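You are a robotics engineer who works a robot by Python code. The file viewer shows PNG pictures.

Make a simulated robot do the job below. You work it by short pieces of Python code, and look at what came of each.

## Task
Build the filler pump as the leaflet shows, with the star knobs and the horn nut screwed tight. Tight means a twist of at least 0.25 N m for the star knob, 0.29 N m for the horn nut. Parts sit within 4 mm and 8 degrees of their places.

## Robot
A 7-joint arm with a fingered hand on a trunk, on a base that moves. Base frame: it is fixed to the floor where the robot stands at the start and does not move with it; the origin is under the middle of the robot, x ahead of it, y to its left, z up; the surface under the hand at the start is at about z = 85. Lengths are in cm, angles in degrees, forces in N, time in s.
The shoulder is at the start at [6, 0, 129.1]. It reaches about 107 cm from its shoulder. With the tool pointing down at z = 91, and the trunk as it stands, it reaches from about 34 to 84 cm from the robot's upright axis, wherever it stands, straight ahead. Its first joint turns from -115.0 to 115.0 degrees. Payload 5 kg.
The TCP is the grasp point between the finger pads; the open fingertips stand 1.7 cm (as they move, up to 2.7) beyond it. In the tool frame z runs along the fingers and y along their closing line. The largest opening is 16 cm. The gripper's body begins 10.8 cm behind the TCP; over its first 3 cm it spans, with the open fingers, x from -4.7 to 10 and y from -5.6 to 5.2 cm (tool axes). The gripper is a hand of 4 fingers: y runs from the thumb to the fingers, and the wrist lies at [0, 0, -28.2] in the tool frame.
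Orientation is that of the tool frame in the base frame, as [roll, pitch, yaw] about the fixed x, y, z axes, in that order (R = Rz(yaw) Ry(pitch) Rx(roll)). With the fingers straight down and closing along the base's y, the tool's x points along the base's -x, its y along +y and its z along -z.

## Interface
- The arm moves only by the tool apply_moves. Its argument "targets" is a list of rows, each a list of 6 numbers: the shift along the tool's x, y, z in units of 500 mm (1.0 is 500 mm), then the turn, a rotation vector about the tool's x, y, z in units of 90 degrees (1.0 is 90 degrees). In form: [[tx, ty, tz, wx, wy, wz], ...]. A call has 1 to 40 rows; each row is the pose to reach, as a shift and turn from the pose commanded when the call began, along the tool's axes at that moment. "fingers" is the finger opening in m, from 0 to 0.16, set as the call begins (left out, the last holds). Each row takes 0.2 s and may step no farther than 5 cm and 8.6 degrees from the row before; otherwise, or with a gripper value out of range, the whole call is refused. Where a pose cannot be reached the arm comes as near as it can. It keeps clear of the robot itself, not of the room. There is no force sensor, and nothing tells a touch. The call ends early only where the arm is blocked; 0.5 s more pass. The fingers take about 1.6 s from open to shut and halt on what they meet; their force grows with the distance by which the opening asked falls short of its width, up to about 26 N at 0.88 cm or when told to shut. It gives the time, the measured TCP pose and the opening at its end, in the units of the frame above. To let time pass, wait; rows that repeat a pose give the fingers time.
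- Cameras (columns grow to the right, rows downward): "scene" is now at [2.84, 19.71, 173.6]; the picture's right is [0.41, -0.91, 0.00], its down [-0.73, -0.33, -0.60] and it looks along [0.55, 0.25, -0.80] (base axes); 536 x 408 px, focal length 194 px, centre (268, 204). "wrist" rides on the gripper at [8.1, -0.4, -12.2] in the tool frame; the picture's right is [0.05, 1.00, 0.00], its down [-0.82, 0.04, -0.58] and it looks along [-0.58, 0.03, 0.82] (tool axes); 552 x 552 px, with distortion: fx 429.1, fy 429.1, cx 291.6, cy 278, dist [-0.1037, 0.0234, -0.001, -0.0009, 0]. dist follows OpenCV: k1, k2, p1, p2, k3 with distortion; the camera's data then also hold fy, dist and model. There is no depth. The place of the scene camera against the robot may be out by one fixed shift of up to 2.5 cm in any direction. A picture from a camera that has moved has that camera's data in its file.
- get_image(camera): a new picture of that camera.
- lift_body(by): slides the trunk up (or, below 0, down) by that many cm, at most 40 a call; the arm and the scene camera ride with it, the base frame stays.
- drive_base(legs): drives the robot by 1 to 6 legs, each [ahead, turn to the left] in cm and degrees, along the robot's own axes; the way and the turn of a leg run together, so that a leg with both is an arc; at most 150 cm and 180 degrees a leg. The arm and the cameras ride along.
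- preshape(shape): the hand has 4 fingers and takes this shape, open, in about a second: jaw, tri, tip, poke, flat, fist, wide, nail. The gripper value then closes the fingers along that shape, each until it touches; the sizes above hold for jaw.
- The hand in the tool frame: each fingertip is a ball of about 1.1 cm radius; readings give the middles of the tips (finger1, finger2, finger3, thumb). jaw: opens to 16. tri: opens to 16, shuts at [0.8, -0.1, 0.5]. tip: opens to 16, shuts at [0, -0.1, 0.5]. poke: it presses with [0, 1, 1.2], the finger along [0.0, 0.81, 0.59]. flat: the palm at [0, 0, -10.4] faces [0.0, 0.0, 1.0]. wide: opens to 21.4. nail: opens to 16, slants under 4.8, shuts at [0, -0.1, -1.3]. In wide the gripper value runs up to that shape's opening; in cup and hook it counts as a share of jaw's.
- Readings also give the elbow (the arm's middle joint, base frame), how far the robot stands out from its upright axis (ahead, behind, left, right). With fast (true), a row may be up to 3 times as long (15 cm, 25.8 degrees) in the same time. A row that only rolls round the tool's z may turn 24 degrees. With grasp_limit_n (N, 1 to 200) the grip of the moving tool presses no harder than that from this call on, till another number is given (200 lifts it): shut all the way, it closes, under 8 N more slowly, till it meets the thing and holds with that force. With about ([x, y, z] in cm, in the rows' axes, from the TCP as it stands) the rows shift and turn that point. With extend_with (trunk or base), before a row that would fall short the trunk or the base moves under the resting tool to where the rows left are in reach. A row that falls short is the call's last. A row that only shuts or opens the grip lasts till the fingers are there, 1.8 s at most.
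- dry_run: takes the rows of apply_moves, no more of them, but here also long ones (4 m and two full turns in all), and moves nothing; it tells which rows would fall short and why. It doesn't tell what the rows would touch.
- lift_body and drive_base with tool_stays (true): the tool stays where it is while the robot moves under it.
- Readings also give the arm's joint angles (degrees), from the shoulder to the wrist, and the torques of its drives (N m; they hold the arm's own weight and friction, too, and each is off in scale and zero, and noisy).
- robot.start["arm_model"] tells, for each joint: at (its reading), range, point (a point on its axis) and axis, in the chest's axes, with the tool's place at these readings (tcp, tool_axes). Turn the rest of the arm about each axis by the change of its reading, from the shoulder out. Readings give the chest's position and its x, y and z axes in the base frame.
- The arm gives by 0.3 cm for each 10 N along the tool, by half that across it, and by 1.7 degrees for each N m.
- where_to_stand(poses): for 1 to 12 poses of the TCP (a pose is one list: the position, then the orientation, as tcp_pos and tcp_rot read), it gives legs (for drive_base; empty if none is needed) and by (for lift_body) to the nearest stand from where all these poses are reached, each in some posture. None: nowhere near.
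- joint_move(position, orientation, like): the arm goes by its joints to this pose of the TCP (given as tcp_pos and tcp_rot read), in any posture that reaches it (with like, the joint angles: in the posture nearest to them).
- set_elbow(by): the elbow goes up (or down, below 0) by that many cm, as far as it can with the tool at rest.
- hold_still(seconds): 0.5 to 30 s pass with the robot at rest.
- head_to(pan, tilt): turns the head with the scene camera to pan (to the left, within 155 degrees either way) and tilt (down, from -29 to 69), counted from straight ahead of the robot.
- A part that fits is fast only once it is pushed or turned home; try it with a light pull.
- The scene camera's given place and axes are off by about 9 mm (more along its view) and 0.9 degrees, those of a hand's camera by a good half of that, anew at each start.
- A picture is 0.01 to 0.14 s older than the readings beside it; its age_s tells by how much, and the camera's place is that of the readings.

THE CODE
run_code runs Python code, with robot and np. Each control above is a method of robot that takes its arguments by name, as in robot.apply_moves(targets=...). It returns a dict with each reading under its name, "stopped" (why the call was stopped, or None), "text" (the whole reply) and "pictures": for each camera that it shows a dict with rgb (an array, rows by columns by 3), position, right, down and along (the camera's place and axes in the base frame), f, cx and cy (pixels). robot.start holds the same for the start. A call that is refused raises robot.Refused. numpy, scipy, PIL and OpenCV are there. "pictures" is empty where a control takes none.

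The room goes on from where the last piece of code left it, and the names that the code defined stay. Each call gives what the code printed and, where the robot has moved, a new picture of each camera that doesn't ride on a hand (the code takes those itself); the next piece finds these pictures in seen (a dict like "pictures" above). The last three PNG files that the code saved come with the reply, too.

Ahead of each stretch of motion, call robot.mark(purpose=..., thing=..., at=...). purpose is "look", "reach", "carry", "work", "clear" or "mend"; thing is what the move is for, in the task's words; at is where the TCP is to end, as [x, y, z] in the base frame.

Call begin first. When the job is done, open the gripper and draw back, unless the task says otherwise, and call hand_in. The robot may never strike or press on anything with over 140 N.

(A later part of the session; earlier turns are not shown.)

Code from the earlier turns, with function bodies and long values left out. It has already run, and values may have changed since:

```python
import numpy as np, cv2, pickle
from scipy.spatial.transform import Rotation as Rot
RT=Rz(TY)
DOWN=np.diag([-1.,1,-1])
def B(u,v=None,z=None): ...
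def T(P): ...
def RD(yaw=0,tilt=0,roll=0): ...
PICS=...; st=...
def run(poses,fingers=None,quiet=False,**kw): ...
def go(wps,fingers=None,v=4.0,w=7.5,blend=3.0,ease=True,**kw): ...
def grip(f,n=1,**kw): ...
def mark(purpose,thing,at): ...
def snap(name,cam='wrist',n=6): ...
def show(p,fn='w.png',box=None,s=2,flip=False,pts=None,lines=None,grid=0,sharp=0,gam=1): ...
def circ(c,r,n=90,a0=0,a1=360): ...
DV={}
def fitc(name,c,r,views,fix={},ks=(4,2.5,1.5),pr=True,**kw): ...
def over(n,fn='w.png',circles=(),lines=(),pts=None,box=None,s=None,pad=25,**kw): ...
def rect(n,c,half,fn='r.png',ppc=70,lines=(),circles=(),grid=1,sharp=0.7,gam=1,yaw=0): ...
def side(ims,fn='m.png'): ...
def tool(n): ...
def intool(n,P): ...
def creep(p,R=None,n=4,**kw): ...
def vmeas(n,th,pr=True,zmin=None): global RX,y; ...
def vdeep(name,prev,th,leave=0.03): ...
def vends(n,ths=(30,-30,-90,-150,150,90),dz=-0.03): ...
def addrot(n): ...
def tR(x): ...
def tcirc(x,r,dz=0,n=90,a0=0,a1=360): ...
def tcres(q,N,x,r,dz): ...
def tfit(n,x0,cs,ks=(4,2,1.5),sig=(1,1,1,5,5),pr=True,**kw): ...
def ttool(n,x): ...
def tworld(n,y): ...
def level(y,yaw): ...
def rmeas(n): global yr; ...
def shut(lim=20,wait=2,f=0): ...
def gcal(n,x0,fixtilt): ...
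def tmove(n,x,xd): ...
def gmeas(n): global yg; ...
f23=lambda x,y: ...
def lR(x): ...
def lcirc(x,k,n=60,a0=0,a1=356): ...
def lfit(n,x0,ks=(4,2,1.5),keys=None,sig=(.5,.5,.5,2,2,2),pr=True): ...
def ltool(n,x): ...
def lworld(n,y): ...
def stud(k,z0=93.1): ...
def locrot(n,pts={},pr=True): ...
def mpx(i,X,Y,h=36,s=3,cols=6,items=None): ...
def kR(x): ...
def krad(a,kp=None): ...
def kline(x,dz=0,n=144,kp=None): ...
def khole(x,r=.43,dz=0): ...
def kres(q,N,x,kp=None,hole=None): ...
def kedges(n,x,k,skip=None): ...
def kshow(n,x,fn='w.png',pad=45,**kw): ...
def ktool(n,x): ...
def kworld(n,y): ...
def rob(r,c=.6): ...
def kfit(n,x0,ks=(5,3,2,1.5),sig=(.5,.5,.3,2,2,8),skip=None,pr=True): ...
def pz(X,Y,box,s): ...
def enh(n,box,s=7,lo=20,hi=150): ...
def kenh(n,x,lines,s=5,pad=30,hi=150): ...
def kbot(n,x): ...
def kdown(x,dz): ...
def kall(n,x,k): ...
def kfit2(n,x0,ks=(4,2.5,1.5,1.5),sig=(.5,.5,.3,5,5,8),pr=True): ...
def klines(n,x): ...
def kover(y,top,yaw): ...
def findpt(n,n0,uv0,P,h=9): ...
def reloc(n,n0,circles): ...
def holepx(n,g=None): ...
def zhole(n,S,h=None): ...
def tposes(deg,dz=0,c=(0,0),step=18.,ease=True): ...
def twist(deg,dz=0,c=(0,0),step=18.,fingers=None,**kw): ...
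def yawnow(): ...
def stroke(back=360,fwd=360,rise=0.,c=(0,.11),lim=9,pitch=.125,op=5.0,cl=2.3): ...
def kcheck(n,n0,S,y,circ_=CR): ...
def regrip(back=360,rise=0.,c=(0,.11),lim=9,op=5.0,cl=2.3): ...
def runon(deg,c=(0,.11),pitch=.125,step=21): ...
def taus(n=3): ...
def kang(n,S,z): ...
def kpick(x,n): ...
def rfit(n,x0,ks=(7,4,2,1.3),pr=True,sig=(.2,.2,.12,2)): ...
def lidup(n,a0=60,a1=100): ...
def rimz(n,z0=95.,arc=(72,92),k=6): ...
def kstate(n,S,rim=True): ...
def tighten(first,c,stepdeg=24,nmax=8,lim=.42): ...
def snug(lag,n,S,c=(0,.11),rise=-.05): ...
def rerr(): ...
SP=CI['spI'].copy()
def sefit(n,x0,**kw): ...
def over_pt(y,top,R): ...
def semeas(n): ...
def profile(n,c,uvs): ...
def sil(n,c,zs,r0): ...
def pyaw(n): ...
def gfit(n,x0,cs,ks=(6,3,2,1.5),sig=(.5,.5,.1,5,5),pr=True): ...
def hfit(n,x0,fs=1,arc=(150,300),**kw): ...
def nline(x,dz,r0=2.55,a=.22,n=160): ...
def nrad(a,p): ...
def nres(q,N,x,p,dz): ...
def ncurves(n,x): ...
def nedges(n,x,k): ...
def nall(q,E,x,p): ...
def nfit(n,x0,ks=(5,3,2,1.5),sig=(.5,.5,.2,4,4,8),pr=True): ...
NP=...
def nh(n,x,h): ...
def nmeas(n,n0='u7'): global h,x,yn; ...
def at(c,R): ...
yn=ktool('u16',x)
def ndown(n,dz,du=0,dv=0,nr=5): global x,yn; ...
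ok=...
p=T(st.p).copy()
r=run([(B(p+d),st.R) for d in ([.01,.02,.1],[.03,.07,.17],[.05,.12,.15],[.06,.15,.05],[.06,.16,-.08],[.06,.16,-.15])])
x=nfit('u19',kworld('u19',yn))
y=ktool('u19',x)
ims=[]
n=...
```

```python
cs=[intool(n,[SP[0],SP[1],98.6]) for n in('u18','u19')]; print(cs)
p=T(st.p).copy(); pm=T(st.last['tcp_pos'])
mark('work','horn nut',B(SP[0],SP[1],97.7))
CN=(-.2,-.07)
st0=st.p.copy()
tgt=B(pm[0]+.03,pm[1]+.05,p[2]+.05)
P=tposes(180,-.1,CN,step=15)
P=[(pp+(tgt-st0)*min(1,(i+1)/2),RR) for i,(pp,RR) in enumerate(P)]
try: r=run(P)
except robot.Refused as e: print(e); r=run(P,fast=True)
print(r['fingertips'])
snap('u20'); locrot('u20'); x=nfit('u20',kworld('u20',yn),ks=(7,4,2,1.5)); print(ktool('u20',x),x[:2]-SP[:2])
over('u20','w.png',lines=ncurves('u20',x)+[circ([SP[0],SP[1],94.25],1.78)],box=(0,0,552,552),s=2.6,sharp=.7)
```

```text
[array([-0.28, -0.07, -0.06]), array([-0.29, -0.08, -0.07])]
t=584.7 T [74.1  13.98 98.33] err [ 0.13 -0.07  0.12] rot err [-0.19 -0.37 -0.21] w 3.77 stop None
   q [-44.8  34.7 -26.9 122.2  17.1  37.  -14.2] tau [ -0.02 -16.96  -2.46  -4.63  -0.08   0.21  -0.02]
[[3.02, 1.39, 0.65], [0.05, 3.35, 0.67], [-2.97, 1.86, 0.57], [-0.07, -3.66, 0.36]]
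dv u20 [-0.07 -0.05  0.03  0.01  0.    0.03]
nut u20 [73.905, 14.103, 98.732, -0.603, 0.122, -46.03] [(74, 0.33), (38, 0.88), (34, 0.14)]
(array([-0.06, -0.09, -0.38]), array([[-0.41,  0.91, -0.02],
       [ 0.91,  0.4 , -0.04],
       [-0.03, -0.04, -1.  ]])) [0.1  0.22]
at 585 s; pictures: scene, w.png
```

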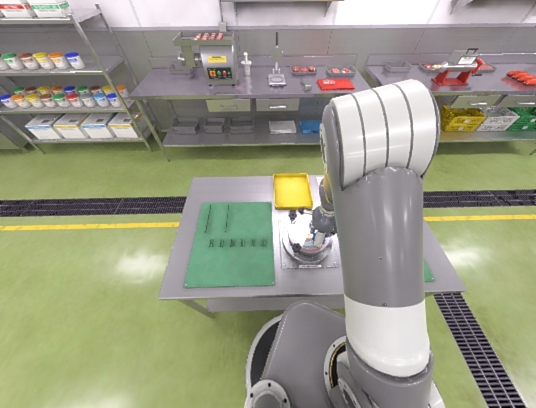

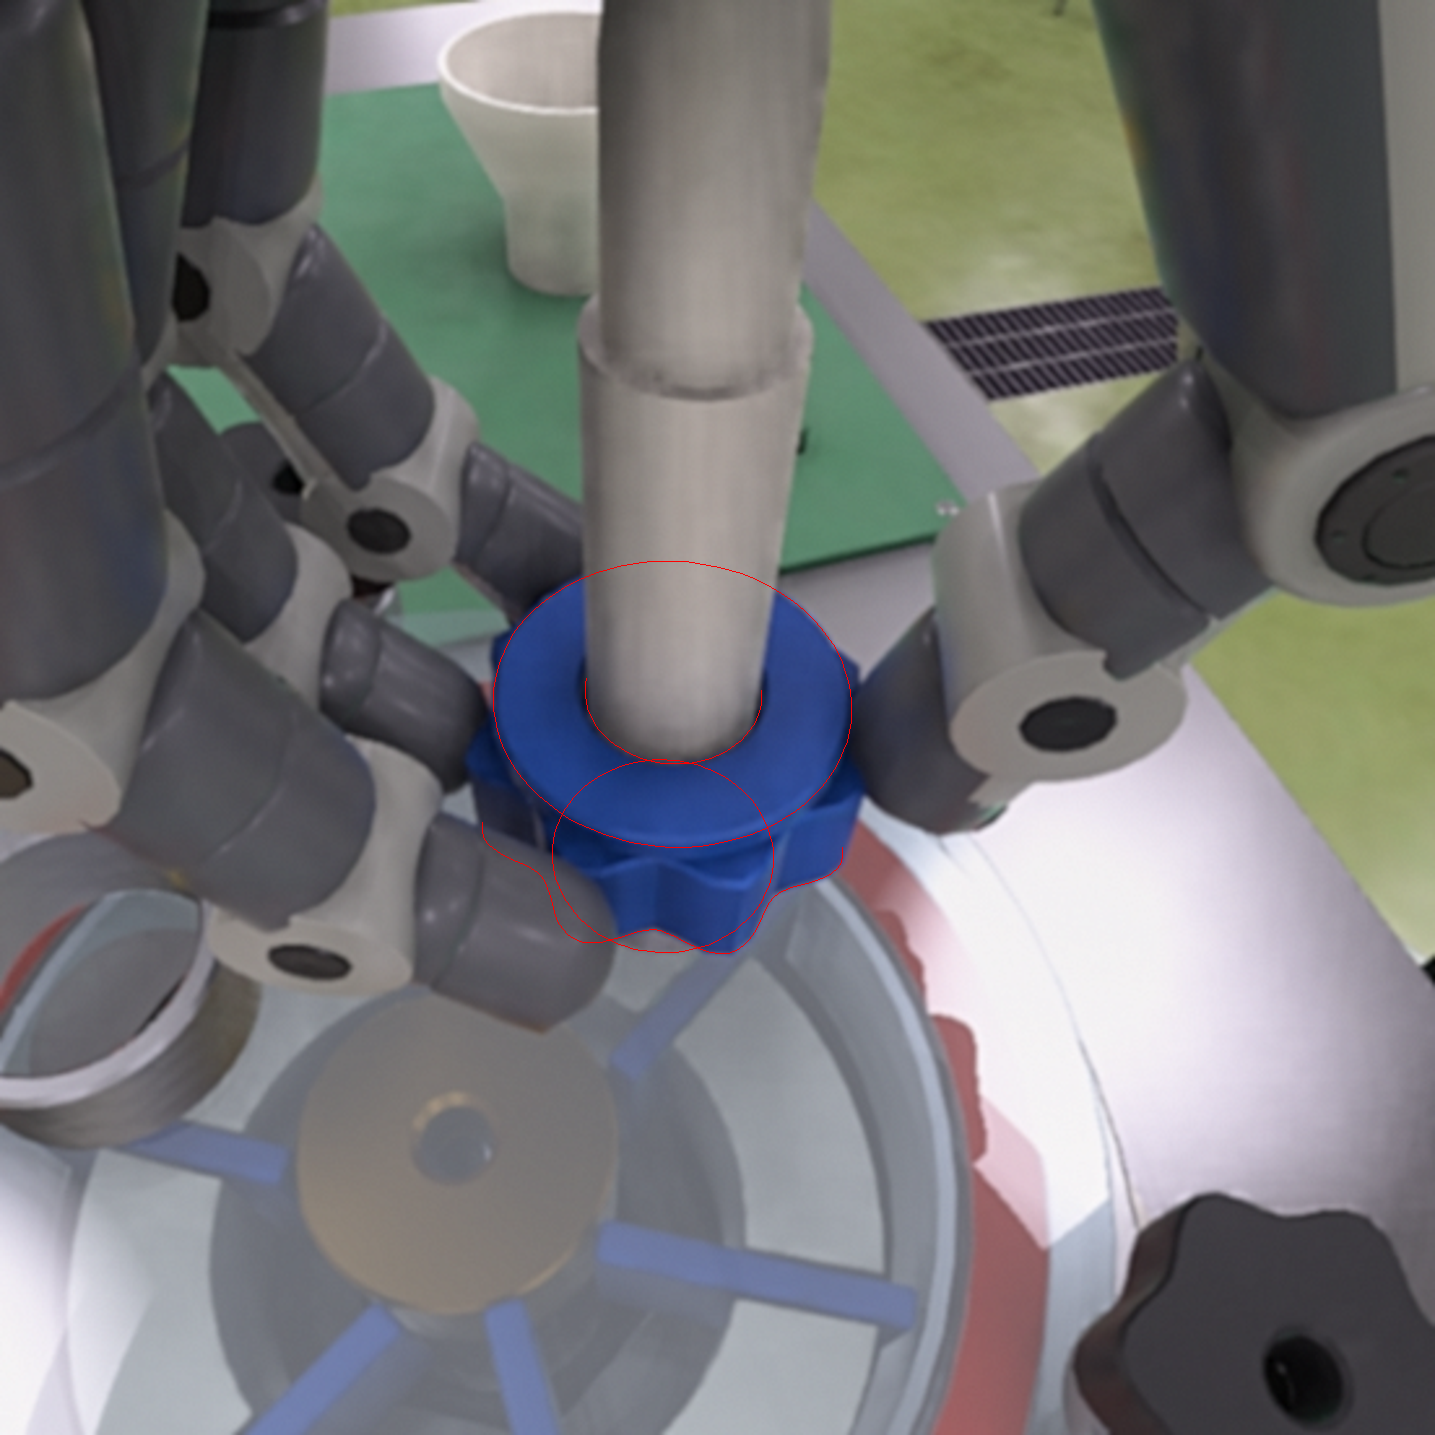

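```python
NP0=list(NP); NP=[a*1.032 for a in NP0]
def nstate(n,y=None,snap_=True):
    if snap_: snap(n)
    locrot(n,pr=False); t,R=tool(n); best=None
    for a in (0,15,30):
        x=nfit(n,np.r_[SP[:2],t[2]-.05,0,0,pyaw(n)+22.5+a],ks=(7,4,2,1.5),sig=(.03,.03,.3,.5,.5,12),pr=False)
        if best is None or st.nsc>best[0]: best=(st.nsc,x)
    x=best[1]; R=RT.T@PICS[n]['cmd'][1]@DOWN; yw=np.degrees(np.arctan2(R[1,0],R[0,0])); lag=(x[5]-22.5-yw+10)%45-10
    print('nut',n,np.round(x,2),'score',best[0],'in tool',ktool(n,x)[0],'lag %.1f'%lag,'tool z %.2f'%t[2]); return x,lag
for n in('u19','u20'): nstate(n,snap_=False)
CN=(-.26,-.08)
r=twist(180,-.13,CN,step=16); print(r['fingertips'],r['joints allow a turn about the tool\'s z of'])
x,lag=nstate('u21')
over('u21','w.png',lines=ncurves('u21',x),box=(120,100,480,552),s=2.6,sharp=.7)
```

```text
nut u19 [ 73.82  13.87  98.53   0.77  -0.04 133.44] score 100 in tool [-0.27 -0.09 -0.01] lag -2.1 tool z 98.51
nut u20 [ 73.8   13.85  98.38  -0.56   0.07 -45.98] score 101 in tool [-0.32 -0.08 -0.02] lag -1.5 tool z 98.35
t=587.8 T [73.62 13.6  98.23] err [ 0.   -0.02  0.15] rot err [-0.11  0.17  0.18] w 3.81 stop None
   q [-73.5  53.7 -63.7 127.8  59.8  57.5 119.8] tau [  0.66 -15.12  -9.74  -2.94   0.08  -0.51   0.1 ]
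[[3.02, 1.39, 0.65], [-0.04, 3.28, 0.65], [-3.0, 1.87, 0.53], [-0.07, -3.66, 0.36]] [60.0, -360.0]
nut u21 [73.82 13.88 98.25  0.88  0.08 89.87] score 102 in tool [-0.33 -0.1  -0.03] lag -0.7 tool z 98.20
at 588 s; pictures: scene, w.png
```

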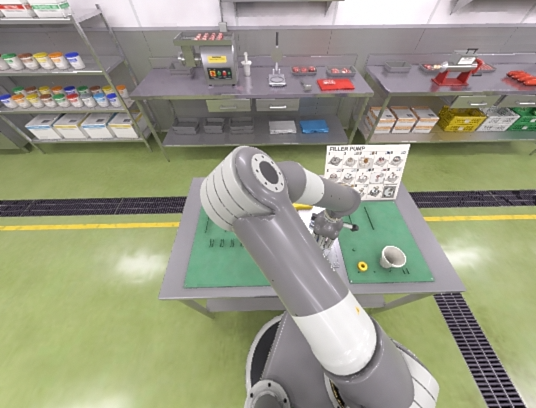

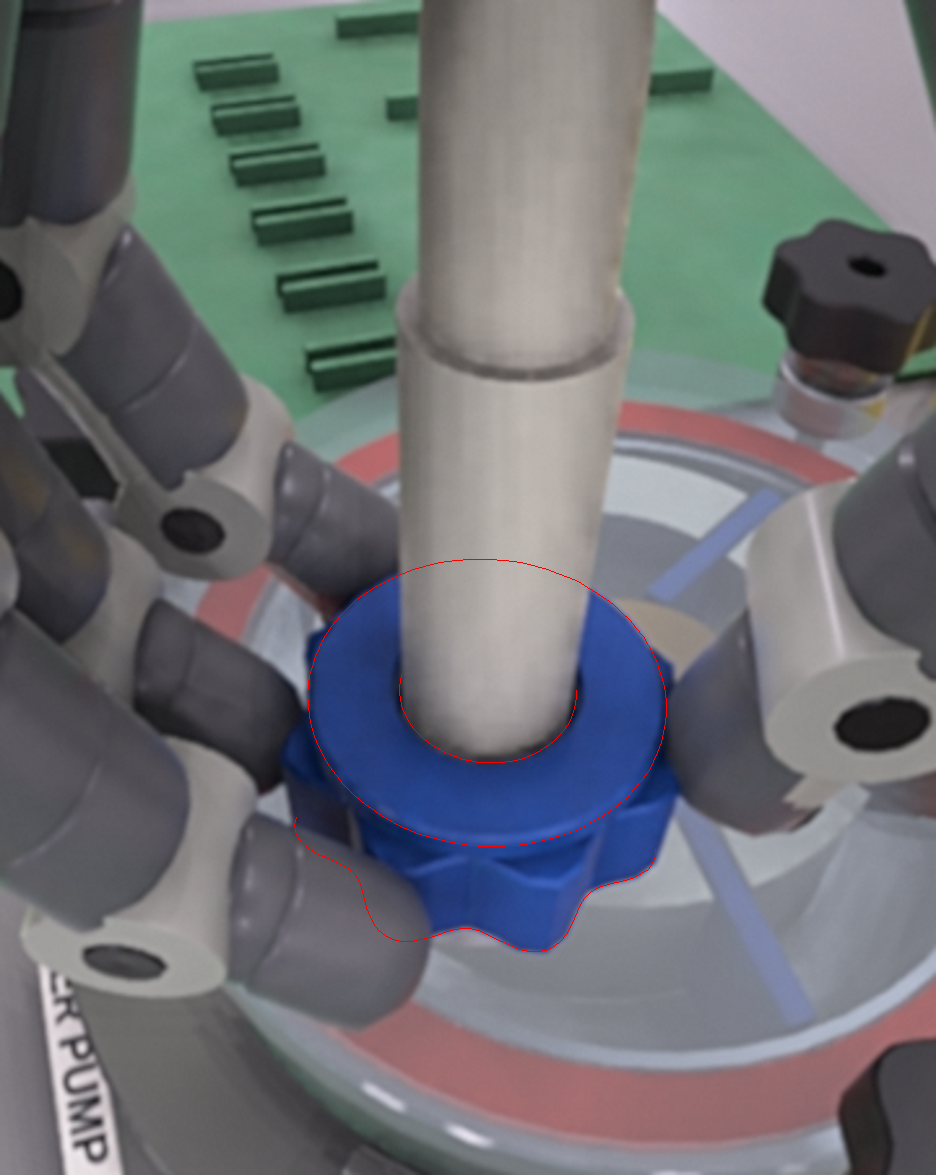

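```python
import inspect
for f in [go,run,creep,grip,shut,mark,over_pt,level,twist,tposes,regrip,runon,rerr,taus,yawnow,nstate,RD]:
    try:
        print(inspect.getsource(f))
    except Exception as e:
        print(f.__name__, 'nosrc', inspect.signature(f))
print(st.p, T(st.p), yawnow())
print(st.last['text'])
```

```text
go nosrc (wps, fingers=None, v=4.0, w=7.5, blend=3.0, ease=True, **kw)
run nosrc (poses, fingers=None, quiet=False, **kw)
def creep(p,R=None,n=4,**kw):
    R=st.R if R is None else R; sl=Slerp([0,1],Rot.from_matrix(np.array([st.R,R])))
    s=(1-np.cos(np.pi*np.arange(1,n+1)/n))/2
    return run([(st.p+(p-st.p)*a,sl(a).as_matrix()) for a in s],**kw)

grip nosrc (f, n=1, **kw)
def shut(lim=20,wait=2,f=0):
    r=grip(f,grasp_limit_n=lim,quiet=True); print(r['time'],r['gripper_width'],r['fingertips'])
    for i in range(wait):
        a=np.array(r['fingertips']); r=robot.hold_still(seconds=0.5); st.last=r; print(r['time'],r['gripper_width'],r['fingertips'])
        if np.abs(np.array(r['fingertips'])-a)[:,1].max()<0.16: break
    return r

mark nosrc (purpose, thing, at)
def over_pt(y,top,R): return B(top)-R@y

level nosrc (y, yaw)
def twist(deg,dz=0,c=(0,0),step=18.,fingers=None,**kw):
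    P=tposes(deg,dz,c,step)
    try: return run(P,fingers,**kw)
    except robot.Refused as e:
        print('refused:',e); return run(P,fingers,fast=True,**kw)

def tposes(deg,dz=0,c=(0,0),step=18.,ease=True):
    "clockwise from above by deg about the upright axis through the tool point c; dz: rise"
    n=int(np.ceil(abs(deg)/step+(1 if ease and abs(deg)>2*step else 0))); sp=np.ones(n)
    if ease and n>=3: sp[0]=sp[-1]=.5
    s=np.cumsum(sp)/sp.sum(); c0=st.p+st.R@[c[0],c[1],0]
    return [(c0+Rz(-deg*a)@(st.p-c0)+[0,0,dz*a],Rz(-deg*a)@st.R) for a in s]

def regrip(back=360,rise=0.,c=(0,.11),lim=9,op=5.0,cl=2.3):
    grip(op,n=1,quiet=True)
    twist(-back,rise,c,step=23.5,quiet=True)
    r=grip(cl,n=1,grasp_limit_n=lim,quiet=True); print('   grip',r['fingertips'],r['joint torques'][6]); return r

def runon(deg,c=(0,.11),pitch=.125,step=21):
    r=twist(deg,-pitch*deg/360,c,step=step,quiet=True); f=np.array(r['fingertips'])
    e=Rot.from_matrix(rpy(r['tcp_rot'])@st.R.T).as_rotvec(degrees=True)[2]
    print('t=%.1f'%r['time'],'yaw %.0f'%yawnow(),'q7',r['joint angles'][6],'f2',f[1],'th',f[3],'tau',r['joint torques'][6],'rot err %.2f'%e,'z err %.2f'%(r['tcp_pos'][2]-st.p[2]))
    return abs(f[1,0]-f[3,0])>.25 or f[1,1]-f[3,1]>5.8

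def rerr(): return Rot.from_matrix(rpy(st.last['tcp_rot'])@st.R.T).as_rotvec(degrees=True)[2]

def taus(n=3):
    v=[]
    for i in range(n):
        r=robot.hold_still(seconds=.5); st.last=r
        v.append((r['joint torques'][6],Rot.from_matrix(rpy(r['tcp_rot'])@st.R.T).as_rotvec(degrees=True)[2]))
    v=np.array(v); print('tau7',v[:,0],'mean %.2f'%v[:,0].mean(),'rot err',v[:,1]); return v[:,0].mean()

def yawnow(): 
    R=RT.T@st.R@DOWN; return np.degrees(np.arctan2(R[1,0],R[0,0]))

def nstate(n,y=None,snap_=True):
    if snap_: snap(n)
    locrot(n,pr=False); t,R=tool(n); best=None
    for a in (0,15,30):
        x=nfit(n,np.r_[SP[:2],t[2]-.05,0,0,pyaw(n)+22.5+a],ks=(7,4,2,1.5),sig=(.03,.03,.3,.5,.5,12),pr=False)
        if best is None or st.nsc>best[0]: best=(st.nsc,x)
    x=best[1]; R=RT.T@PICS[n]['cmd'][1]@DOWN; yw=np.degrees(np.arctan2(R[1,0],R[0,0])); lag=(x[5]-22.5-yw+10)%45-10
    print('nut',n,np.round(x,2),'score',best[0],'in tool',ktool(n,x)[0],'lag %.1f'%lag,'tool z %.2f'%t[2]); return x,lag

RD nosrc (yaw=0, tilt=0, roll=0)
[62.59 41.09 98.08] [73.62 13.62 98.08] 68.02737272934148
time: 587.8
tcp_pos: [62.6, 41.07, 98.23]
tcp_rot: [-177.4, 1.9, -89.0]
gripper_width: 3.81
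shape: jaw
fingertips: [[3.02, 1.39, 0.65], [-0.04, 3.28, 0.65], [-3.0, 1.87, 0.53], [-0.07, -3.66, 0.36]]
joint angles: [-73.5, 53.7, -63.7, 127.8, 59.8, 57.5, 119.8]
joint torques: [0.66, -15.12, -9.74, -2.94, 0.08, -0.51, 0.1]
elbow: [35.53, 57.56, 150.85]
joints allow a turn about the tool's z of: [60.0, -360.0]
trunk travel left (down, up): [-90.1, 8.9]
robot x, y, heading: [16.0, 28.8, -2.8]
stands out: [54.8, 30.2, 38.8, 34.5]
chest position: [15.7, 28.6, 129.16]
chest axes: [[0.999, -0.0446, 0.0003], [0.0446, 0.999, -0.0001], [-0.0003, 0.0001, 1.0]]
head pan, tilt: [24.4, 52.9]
at 588 s; pictures: none, as the robot has not moved
```

```python
snap('z0'); show('z0','a.png',flip=True,s=2.0)
r=robot.get_image(camera='scene')
from PIL import Image
Image.fromarray(r['pictures']['scene']['rgb']).resize((1072,816),Image.LANCZOS).save('b.png')
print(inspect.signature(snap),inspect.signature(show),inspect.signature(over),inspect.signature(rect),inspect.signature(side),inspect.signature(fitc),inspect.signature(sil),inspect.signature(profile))
print(list(PICS.keys())[-40:])
print(Rot.from_matrix(st.R@RD(yawnow()).T).as_rotvec(degrees=True))
print(T(np.array(st.last['tcp_pos'])))
```

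```text
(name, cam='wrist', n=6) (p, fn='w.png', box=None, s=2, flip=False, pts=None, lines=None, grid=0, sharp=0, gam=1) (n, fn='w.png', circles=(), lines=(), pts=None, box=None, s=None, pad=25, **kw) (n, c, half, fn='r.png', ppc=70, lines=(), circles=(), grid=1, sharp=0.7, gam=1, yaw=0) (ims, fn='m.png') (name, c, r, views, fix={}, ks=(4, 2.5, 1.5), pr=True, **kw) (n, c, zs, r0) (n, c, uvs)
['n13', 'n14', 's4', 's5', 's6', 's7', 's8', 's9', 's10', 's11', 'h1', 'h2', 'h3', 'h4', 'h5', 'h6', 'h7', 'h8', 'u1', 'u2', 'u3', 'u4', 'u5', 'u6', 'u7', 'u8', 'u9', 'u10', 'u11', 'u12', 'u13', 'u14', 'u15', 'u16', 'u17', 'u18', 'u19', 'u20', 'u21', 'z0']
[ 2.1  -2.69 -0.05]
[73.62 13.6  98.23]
at 588 s; pictures: a.png, b.png
```

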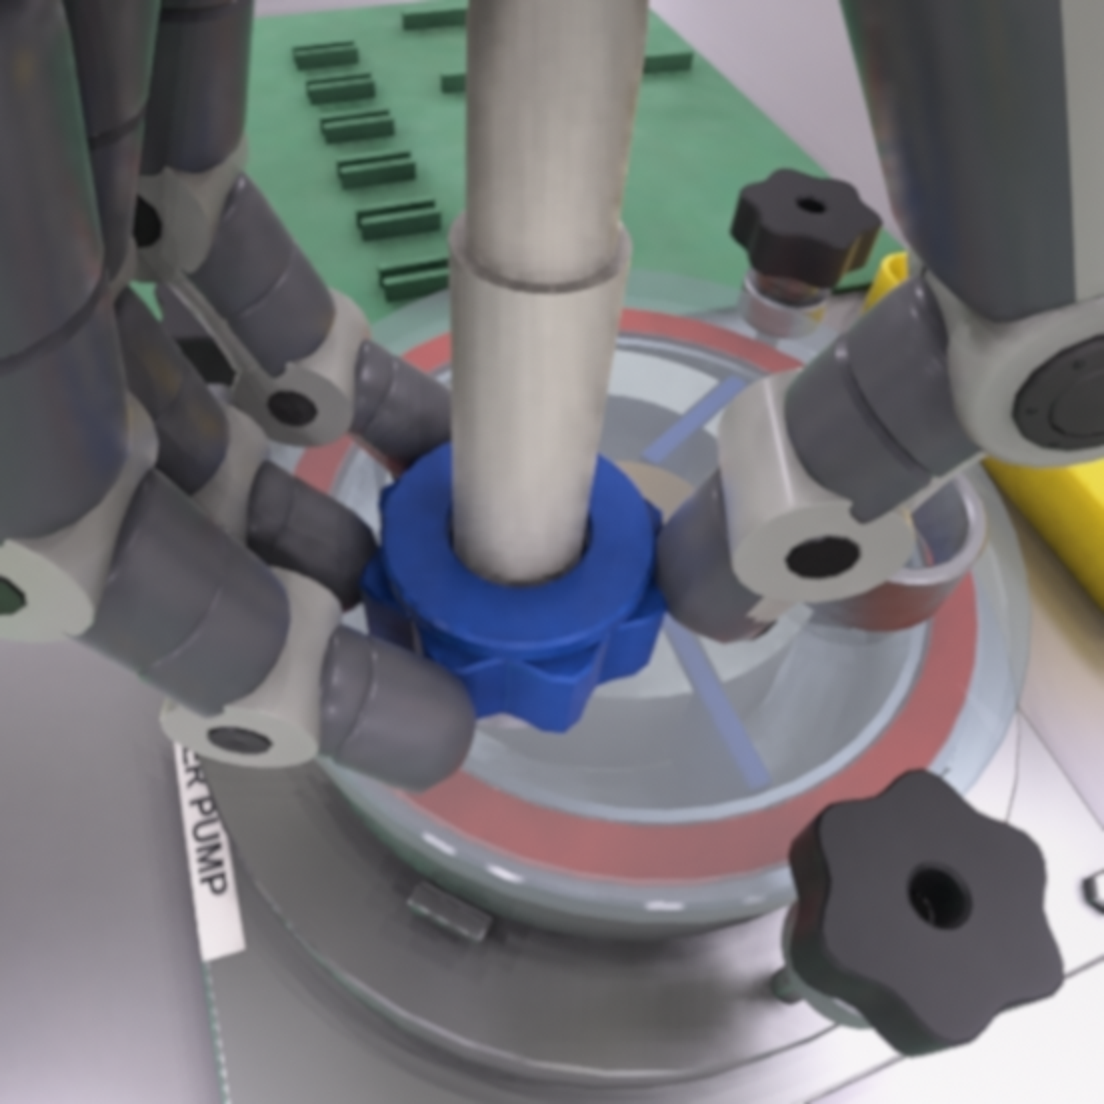

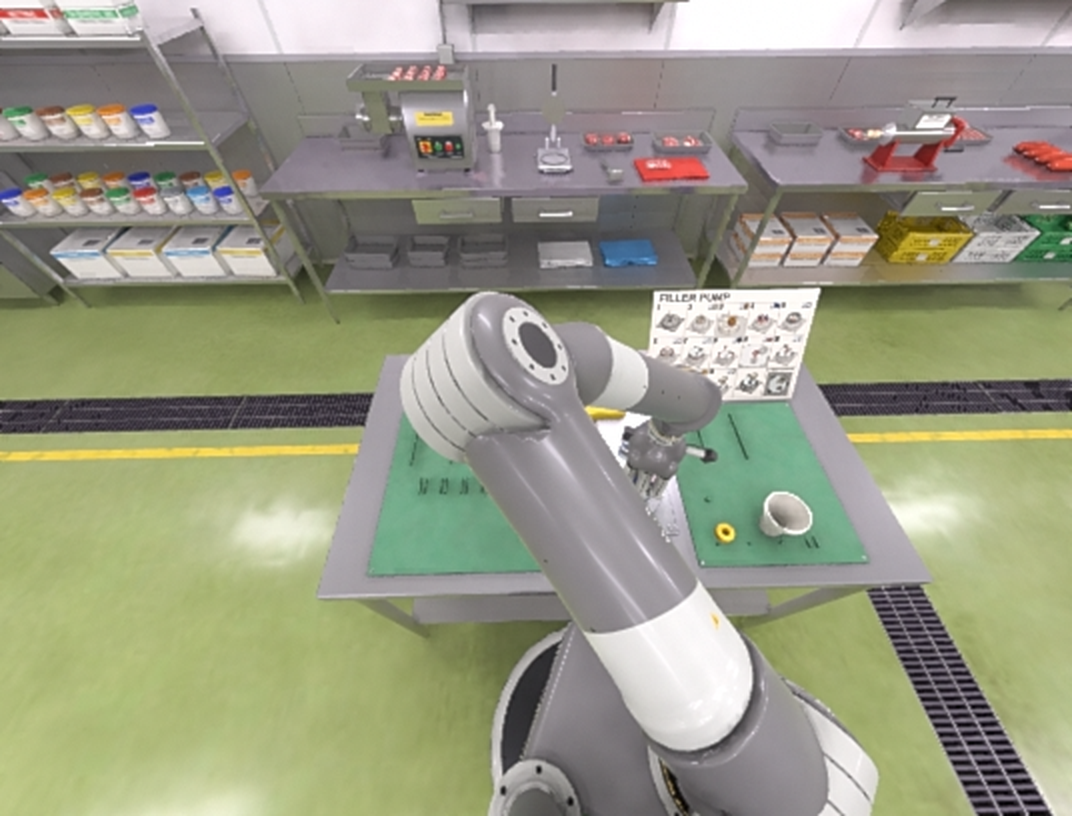

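```python
NC=np.array([0,-.1,0])
def npose(yaw,z): 
    R=RD(yaw); p=B(SP[0],SP[1],z)-R@NC; return p,R
def back(deg,z1,hump=.5,op=6.2,step=23.):
    grip(op,n=1,quiet=True); print('  open',st.last['fingertips'])
    y0=yawnow(); p0,R0=npose(y0,st.p[2]); dp=st.p-p0; dR=Rot.from_matrix(st.R@R0.T).as_rotvec(); z0=st.p[2]
    n=int(np.ceil(deg/step))+1; sp=np.ones(n); sp[0]=sp[-1]=.5; s=np.cumsum(sp)/sp.sum(); P=[]
    for i,a in enumerate(s):
        k=max(0,1-(i+1)/3)
        p,R=npose(y0+deg*a,z0+(z1-z0)*a+hump*min(1,np.sin(np.pi*a)*3))
        P.append((p+dp*k,Rot.from_rotvec(dR*k).as_matrix()@R))
    try: r=run(P,quiet=True)
    except robot.Refused as e:
        print('refused',e); r=run(P,quiet=True,fast=True)
    print('  back t=%.1f'%r['time'],np.round(T(np.array(r['tcp_pos'])),2),r['tcp_rot'],'q7',r['joint angles'][6],r['stopped']); return r
mark('work','horn nut',npose(68,97.95)[0])
back(360,97.95)
x,lag=nstate('z1')
show('z1','a.png',flip=True,s=2.0)
```

```text
open [[2.98, 4.1, 0.62], [0.01, 4.21, 0.57], [-2.94, 4.23, 0.63], [-0.05, -4.49, 0.38]]
refused row 2 steps farther than a row can; nothing moved
  back t=592.9 [73.71 13.92 97.79] [179.9, -0.3, -88.9] q7 -149.5 None
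nut z1 [ 73.83  13.9   98.2    0.57  -0.08 134.47] score 116 in tool [-0.08 -0.15 -0.41] lag -1.1 tool z 97.79
at 593 s; pictures: scene, a.png
```

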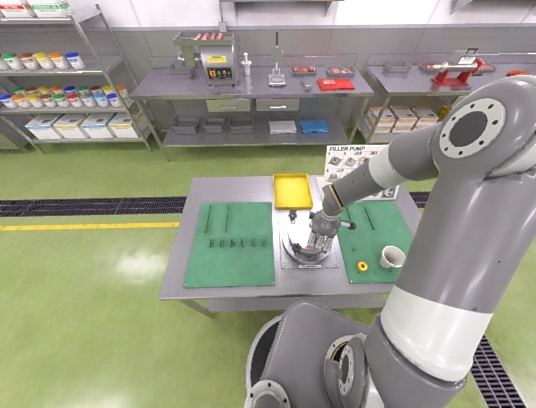

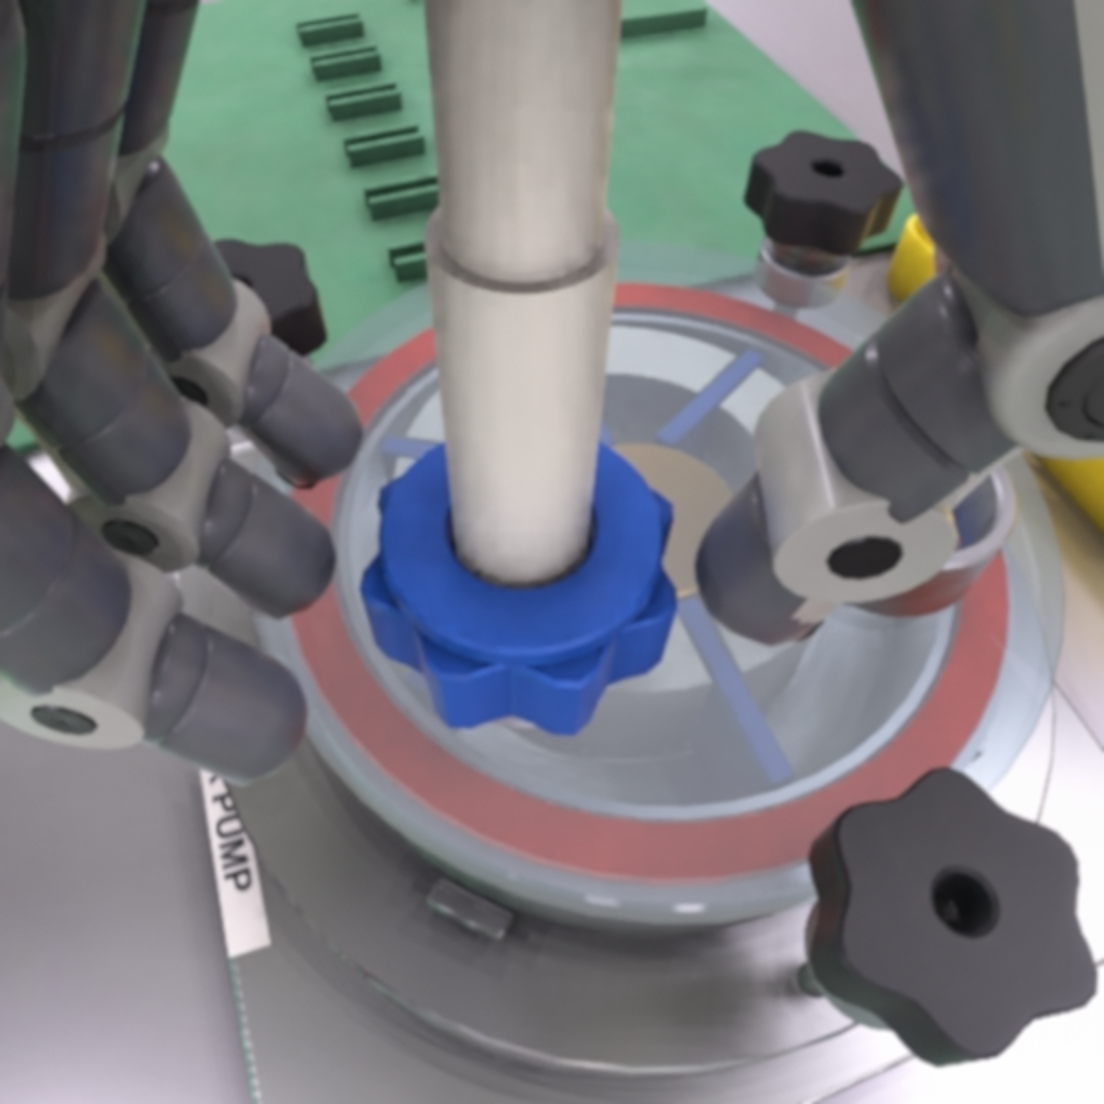

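```python
mark('work','horn nut',npose(68,97.7)[0])
shut(12,wait=1)
runon(360,c=(0,-.1),pitch=.25)
x,lag=nstate('z2')
show('z2','a.png',flip=True,s=2.0)
```

```text
594.2 4.7 [[3.0, 2.68, 0.65], [-0.05, 3.4, 0.63], [-2.98, 2.81, 0.64], [-0.02, -3.97, 0.48]]
594.7 4.18 [[2.97, 2.03, 0.6], [0.05, 3.51, 0.64], [-3.02, 2.02, 0.52], [-0.02, -3.97, 0.48]]
t=599.0 yaw 68 q7 123.4 f2 [-0.02  3.33  0.59] th [ 0.   -3.7   0.37] tau -0.05 rot err -0.23 z err -0.14
nut z2 [ 73.82  13.9   97.9    0.66  -0.45 137.  ] score 106 in tool [-0.07 -0.11 -0.39] lag 1.5 tool z 97.51
at 599 s; pictures: scene, a.png
```

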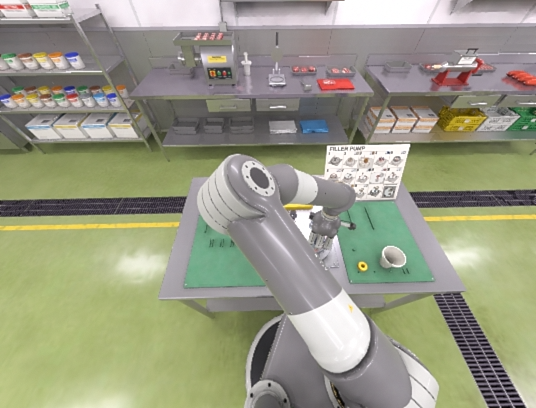

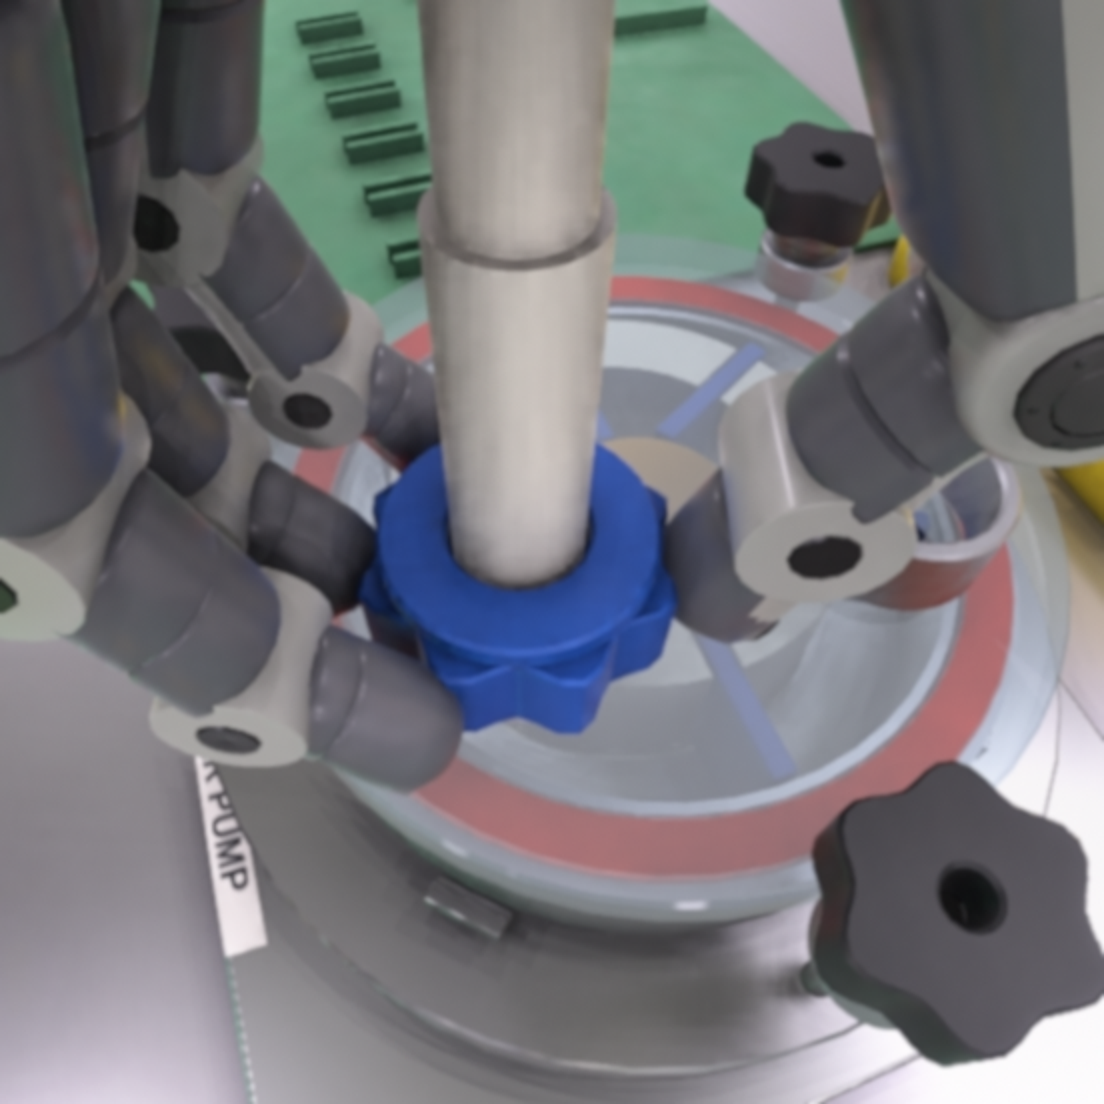

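```python
def back(deg,z1,hump=.5,op=6.2,step=23.):
    grip(op,n=1,quiet=True)
    y0=yawnow(); p0,R0=npose(y0,st.p[2]); dp=st.p-p0; z0=st.p[2]
    n=int(np.ceil(deg/step))+1; sp=np.ones(n); sp[0]=sp[-1]=.5; s=np.cumsum(sp)/sp.sum(); P=[]
    for i,a in enumerate(s):
        p,R=npose(y0+deg*a,z0+(z1-z0)*a+hump*min(1,np.sin(np.pi*a)*3)); P.append((p+dp*max(0,1-(i+1)/3),R))
    try: r=run(P,quiet=True)
    except robot.Refused as e:
        print('refused',e); r=run(P,quiet=True,fast=True)
    print('  back t=%.1f'%r['time'],np.round(T(np.array(r['tcp_pos'])),2),r['tcp_rot'],'q7',r['joint angles'][6],r['stopped']); return r
mark('work','horn nut',npose(68,97.7)[0])
back(360,97.95)
shut(12,wait=1)
runon(200,c=(0,-.1),pitch=.27)
x,lag=nstate('z3')
show('z3','a.png',flip=True,s=2.0)
```

```text
refused row 2 steps farther than a row can; nothing moved
  back t=604.1 [73.82 13.87 97.86] [-179.8, -0.2, -88.8] q7 -150.1 None
605.4 4.09 [[3.02, 2.55, 0.61], [-0.01, 3.49, 0.6], [-3.01, 2.14, 0.67], [-0.05, -3.91, 0.41]]
605.9 3.87 [[3.0, 1.82, 0.65], [-0.01, 3.49, 0.6], [-3.05, 1.92, 0.66], [-0.05, -3.91, 0.41]]
t=608.5 yaw -132 q7 -3.5 f2 [-0.04  3.32  0.66] th [-0.05 -3.63  0.44] tau 0.1 rot err -0.13 z err -0.03
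nut z3 [ 73.78  13.85  97.73  -0.78   0.13 -61.79] score 111 in tool [-0.1  -0.07 -0.05] lag 2.7 tool z 97.69
at 608 s; pictures: scene, a.png
```

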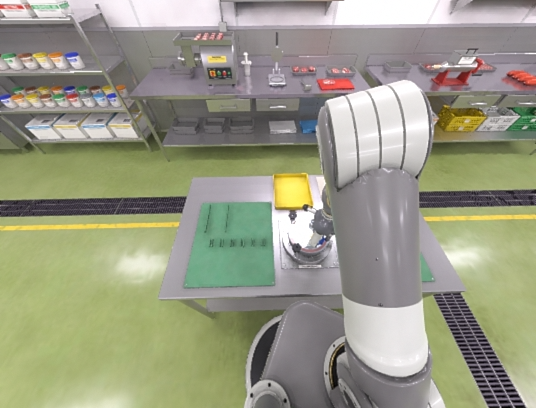

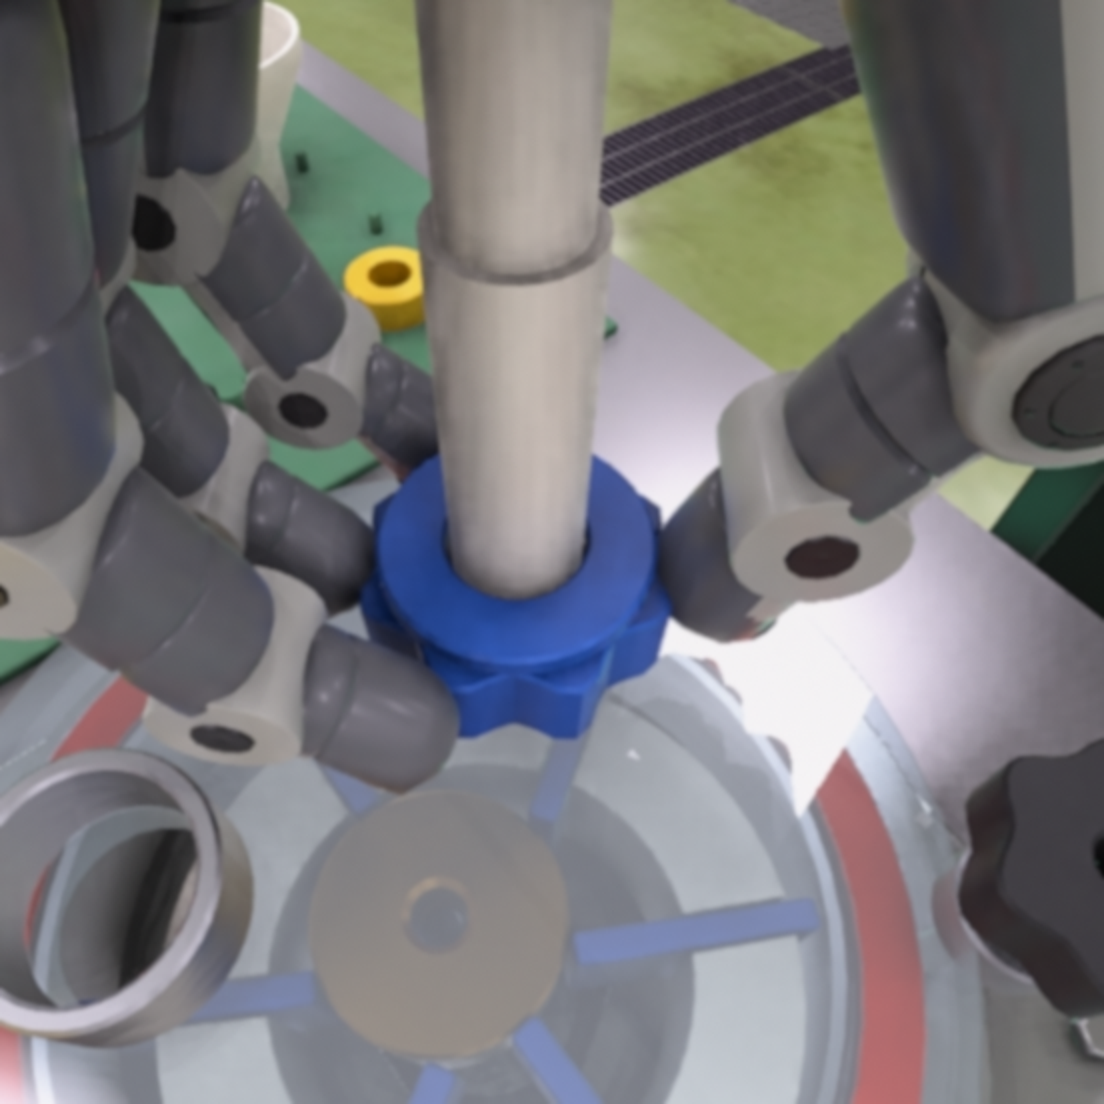

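```python
runon(100,c=(0,-.1),pitch=.2)
x,lag=nstate('z4'); print(st.last['fingertips'], st.last['joints allow a turn about the tool\'s z of'])
if lag<5 and rerr()<.3:
    runon(80,c=(0,-.1),pitch=.2)
    x,lag=nstate('z5'); print(st.last['fingertips'], st.last['joints allow a turn about the tool\'s z of'])
    show('z5','a.png',flip=True,s=2.0)
else: show('z4','a.png',flip=True,s=2.0)
```

```text
t=610.0 yaw 128 q7 72.7 f2 [0.   3.37 0.65] th [-0.05 -3.63  0.44] tau 0.14 rot err -0.43 z err -0.06
nut z4 [ 73.77  13.9   97.6    0.74   0.33 197.39] score 110 in tool [-0.09 -0.05 -0.04] lag 1.9 tool z 97.56
[[2.96, 1.64, 0.62], [0.0, 3.37, 0.65], [-3.07, 1.79, 0.61], [-0.05, -3.63, 0.44]] [130.0, -340.0]
t=611.4 yaw 48 q7 140.1 f2 [0.01 3.33 0.58] th [-0.05 -3.63  0.44] tau 0.04 rot err 0.07 z err -0.12
nut z5 [73.75 13.89 97.61  0.75 -0.51 73.71] score 112 in tool [-0.07 -0.08 -0.03] lag 3.2 tool z 97.57
[[2.96, 1.64, 0.62], [0.01, 3.33, 0.58], [-3.07, 1.79, 0.61], [-0.05, -3.63, 0.44]] [50.0, -360.0]
at 611 s; pictures: scene, a.png
```

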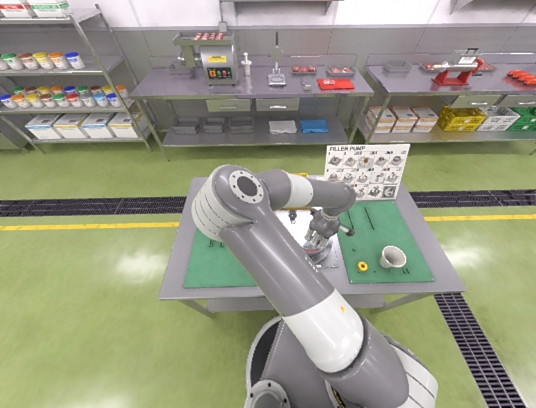

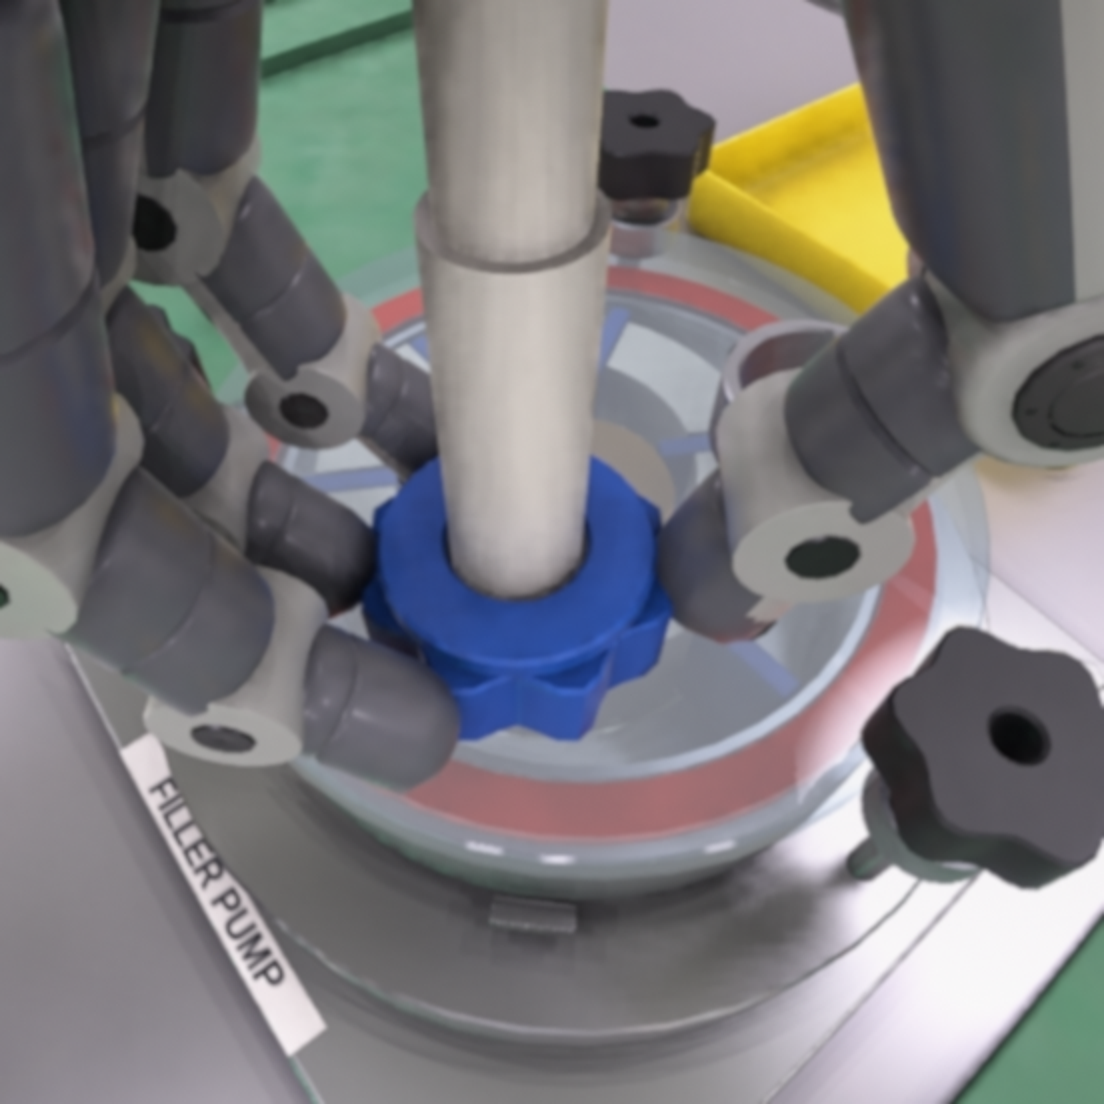

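```python
mark('work','horn nut',npose(-42,97.75)[0])
back(270,97.85,step=22)
shut(14,wait=1)
x,lag=nstate('z6')
for i in range(3):
    runon(50,c=(0,-.1),pitch=.2)
    x,lag=nstate('z7'); print(st.last['fingertips'], st.last['joints allow a turn about the tool\'s z of'])
    if not (lag<5 and rerr()<.35 and st.last['joint torques'][6]<.25): break
show('z7','a.png',flip=True,s=2.0)
```

```text
refused row 2 steps farther than a row can; nothing moved
  back t=616.0 [73.86 14.1  97.78] [179.9, 0.0, 160.8] q7 -69.3 None
617.3 4.46 [[3.01, 2.39, 0.61], [-0.01, 3.4, 0.52], [-2.99, 2.64, 0.6], [-0.06, -3.97, 0.31]]
617.8 4.03 [[3.04, 1.66, 0.51], [-0.01, 3.4, 0.52], [-3.07, 1.99, 0.64], [-0.06, -3.97, 0.31]]
nut z6 [ 73.84  13.83  97.53  -0.67  -0.37 -16.7 ] score 102 in tool [-0.19 -0.11  0.18] lag 2.8 tool z 97.72
t=619.1 yaw -92 q7 -32.4 f2 [-0.07  3.6   0.64] th [ 0.01 -3.58  0.44] tau 0.27 rot err 0.37 z err -0.24
nut z7 [ 73.73  13.9   97.6   -0.58  -0.05 -84.19] score 85 in tool [-0.32  0.05  0.04] lag 30.3 tool z 97.64
[[2.98, 0.85, 0.54], [-0.07, 3.6, 0.64], [-3.03, 1.96, 0.66], [0.01, -3.58, 0.44]] [270.0, -200.0]
at 619 s; pictures: scene, a.png
```

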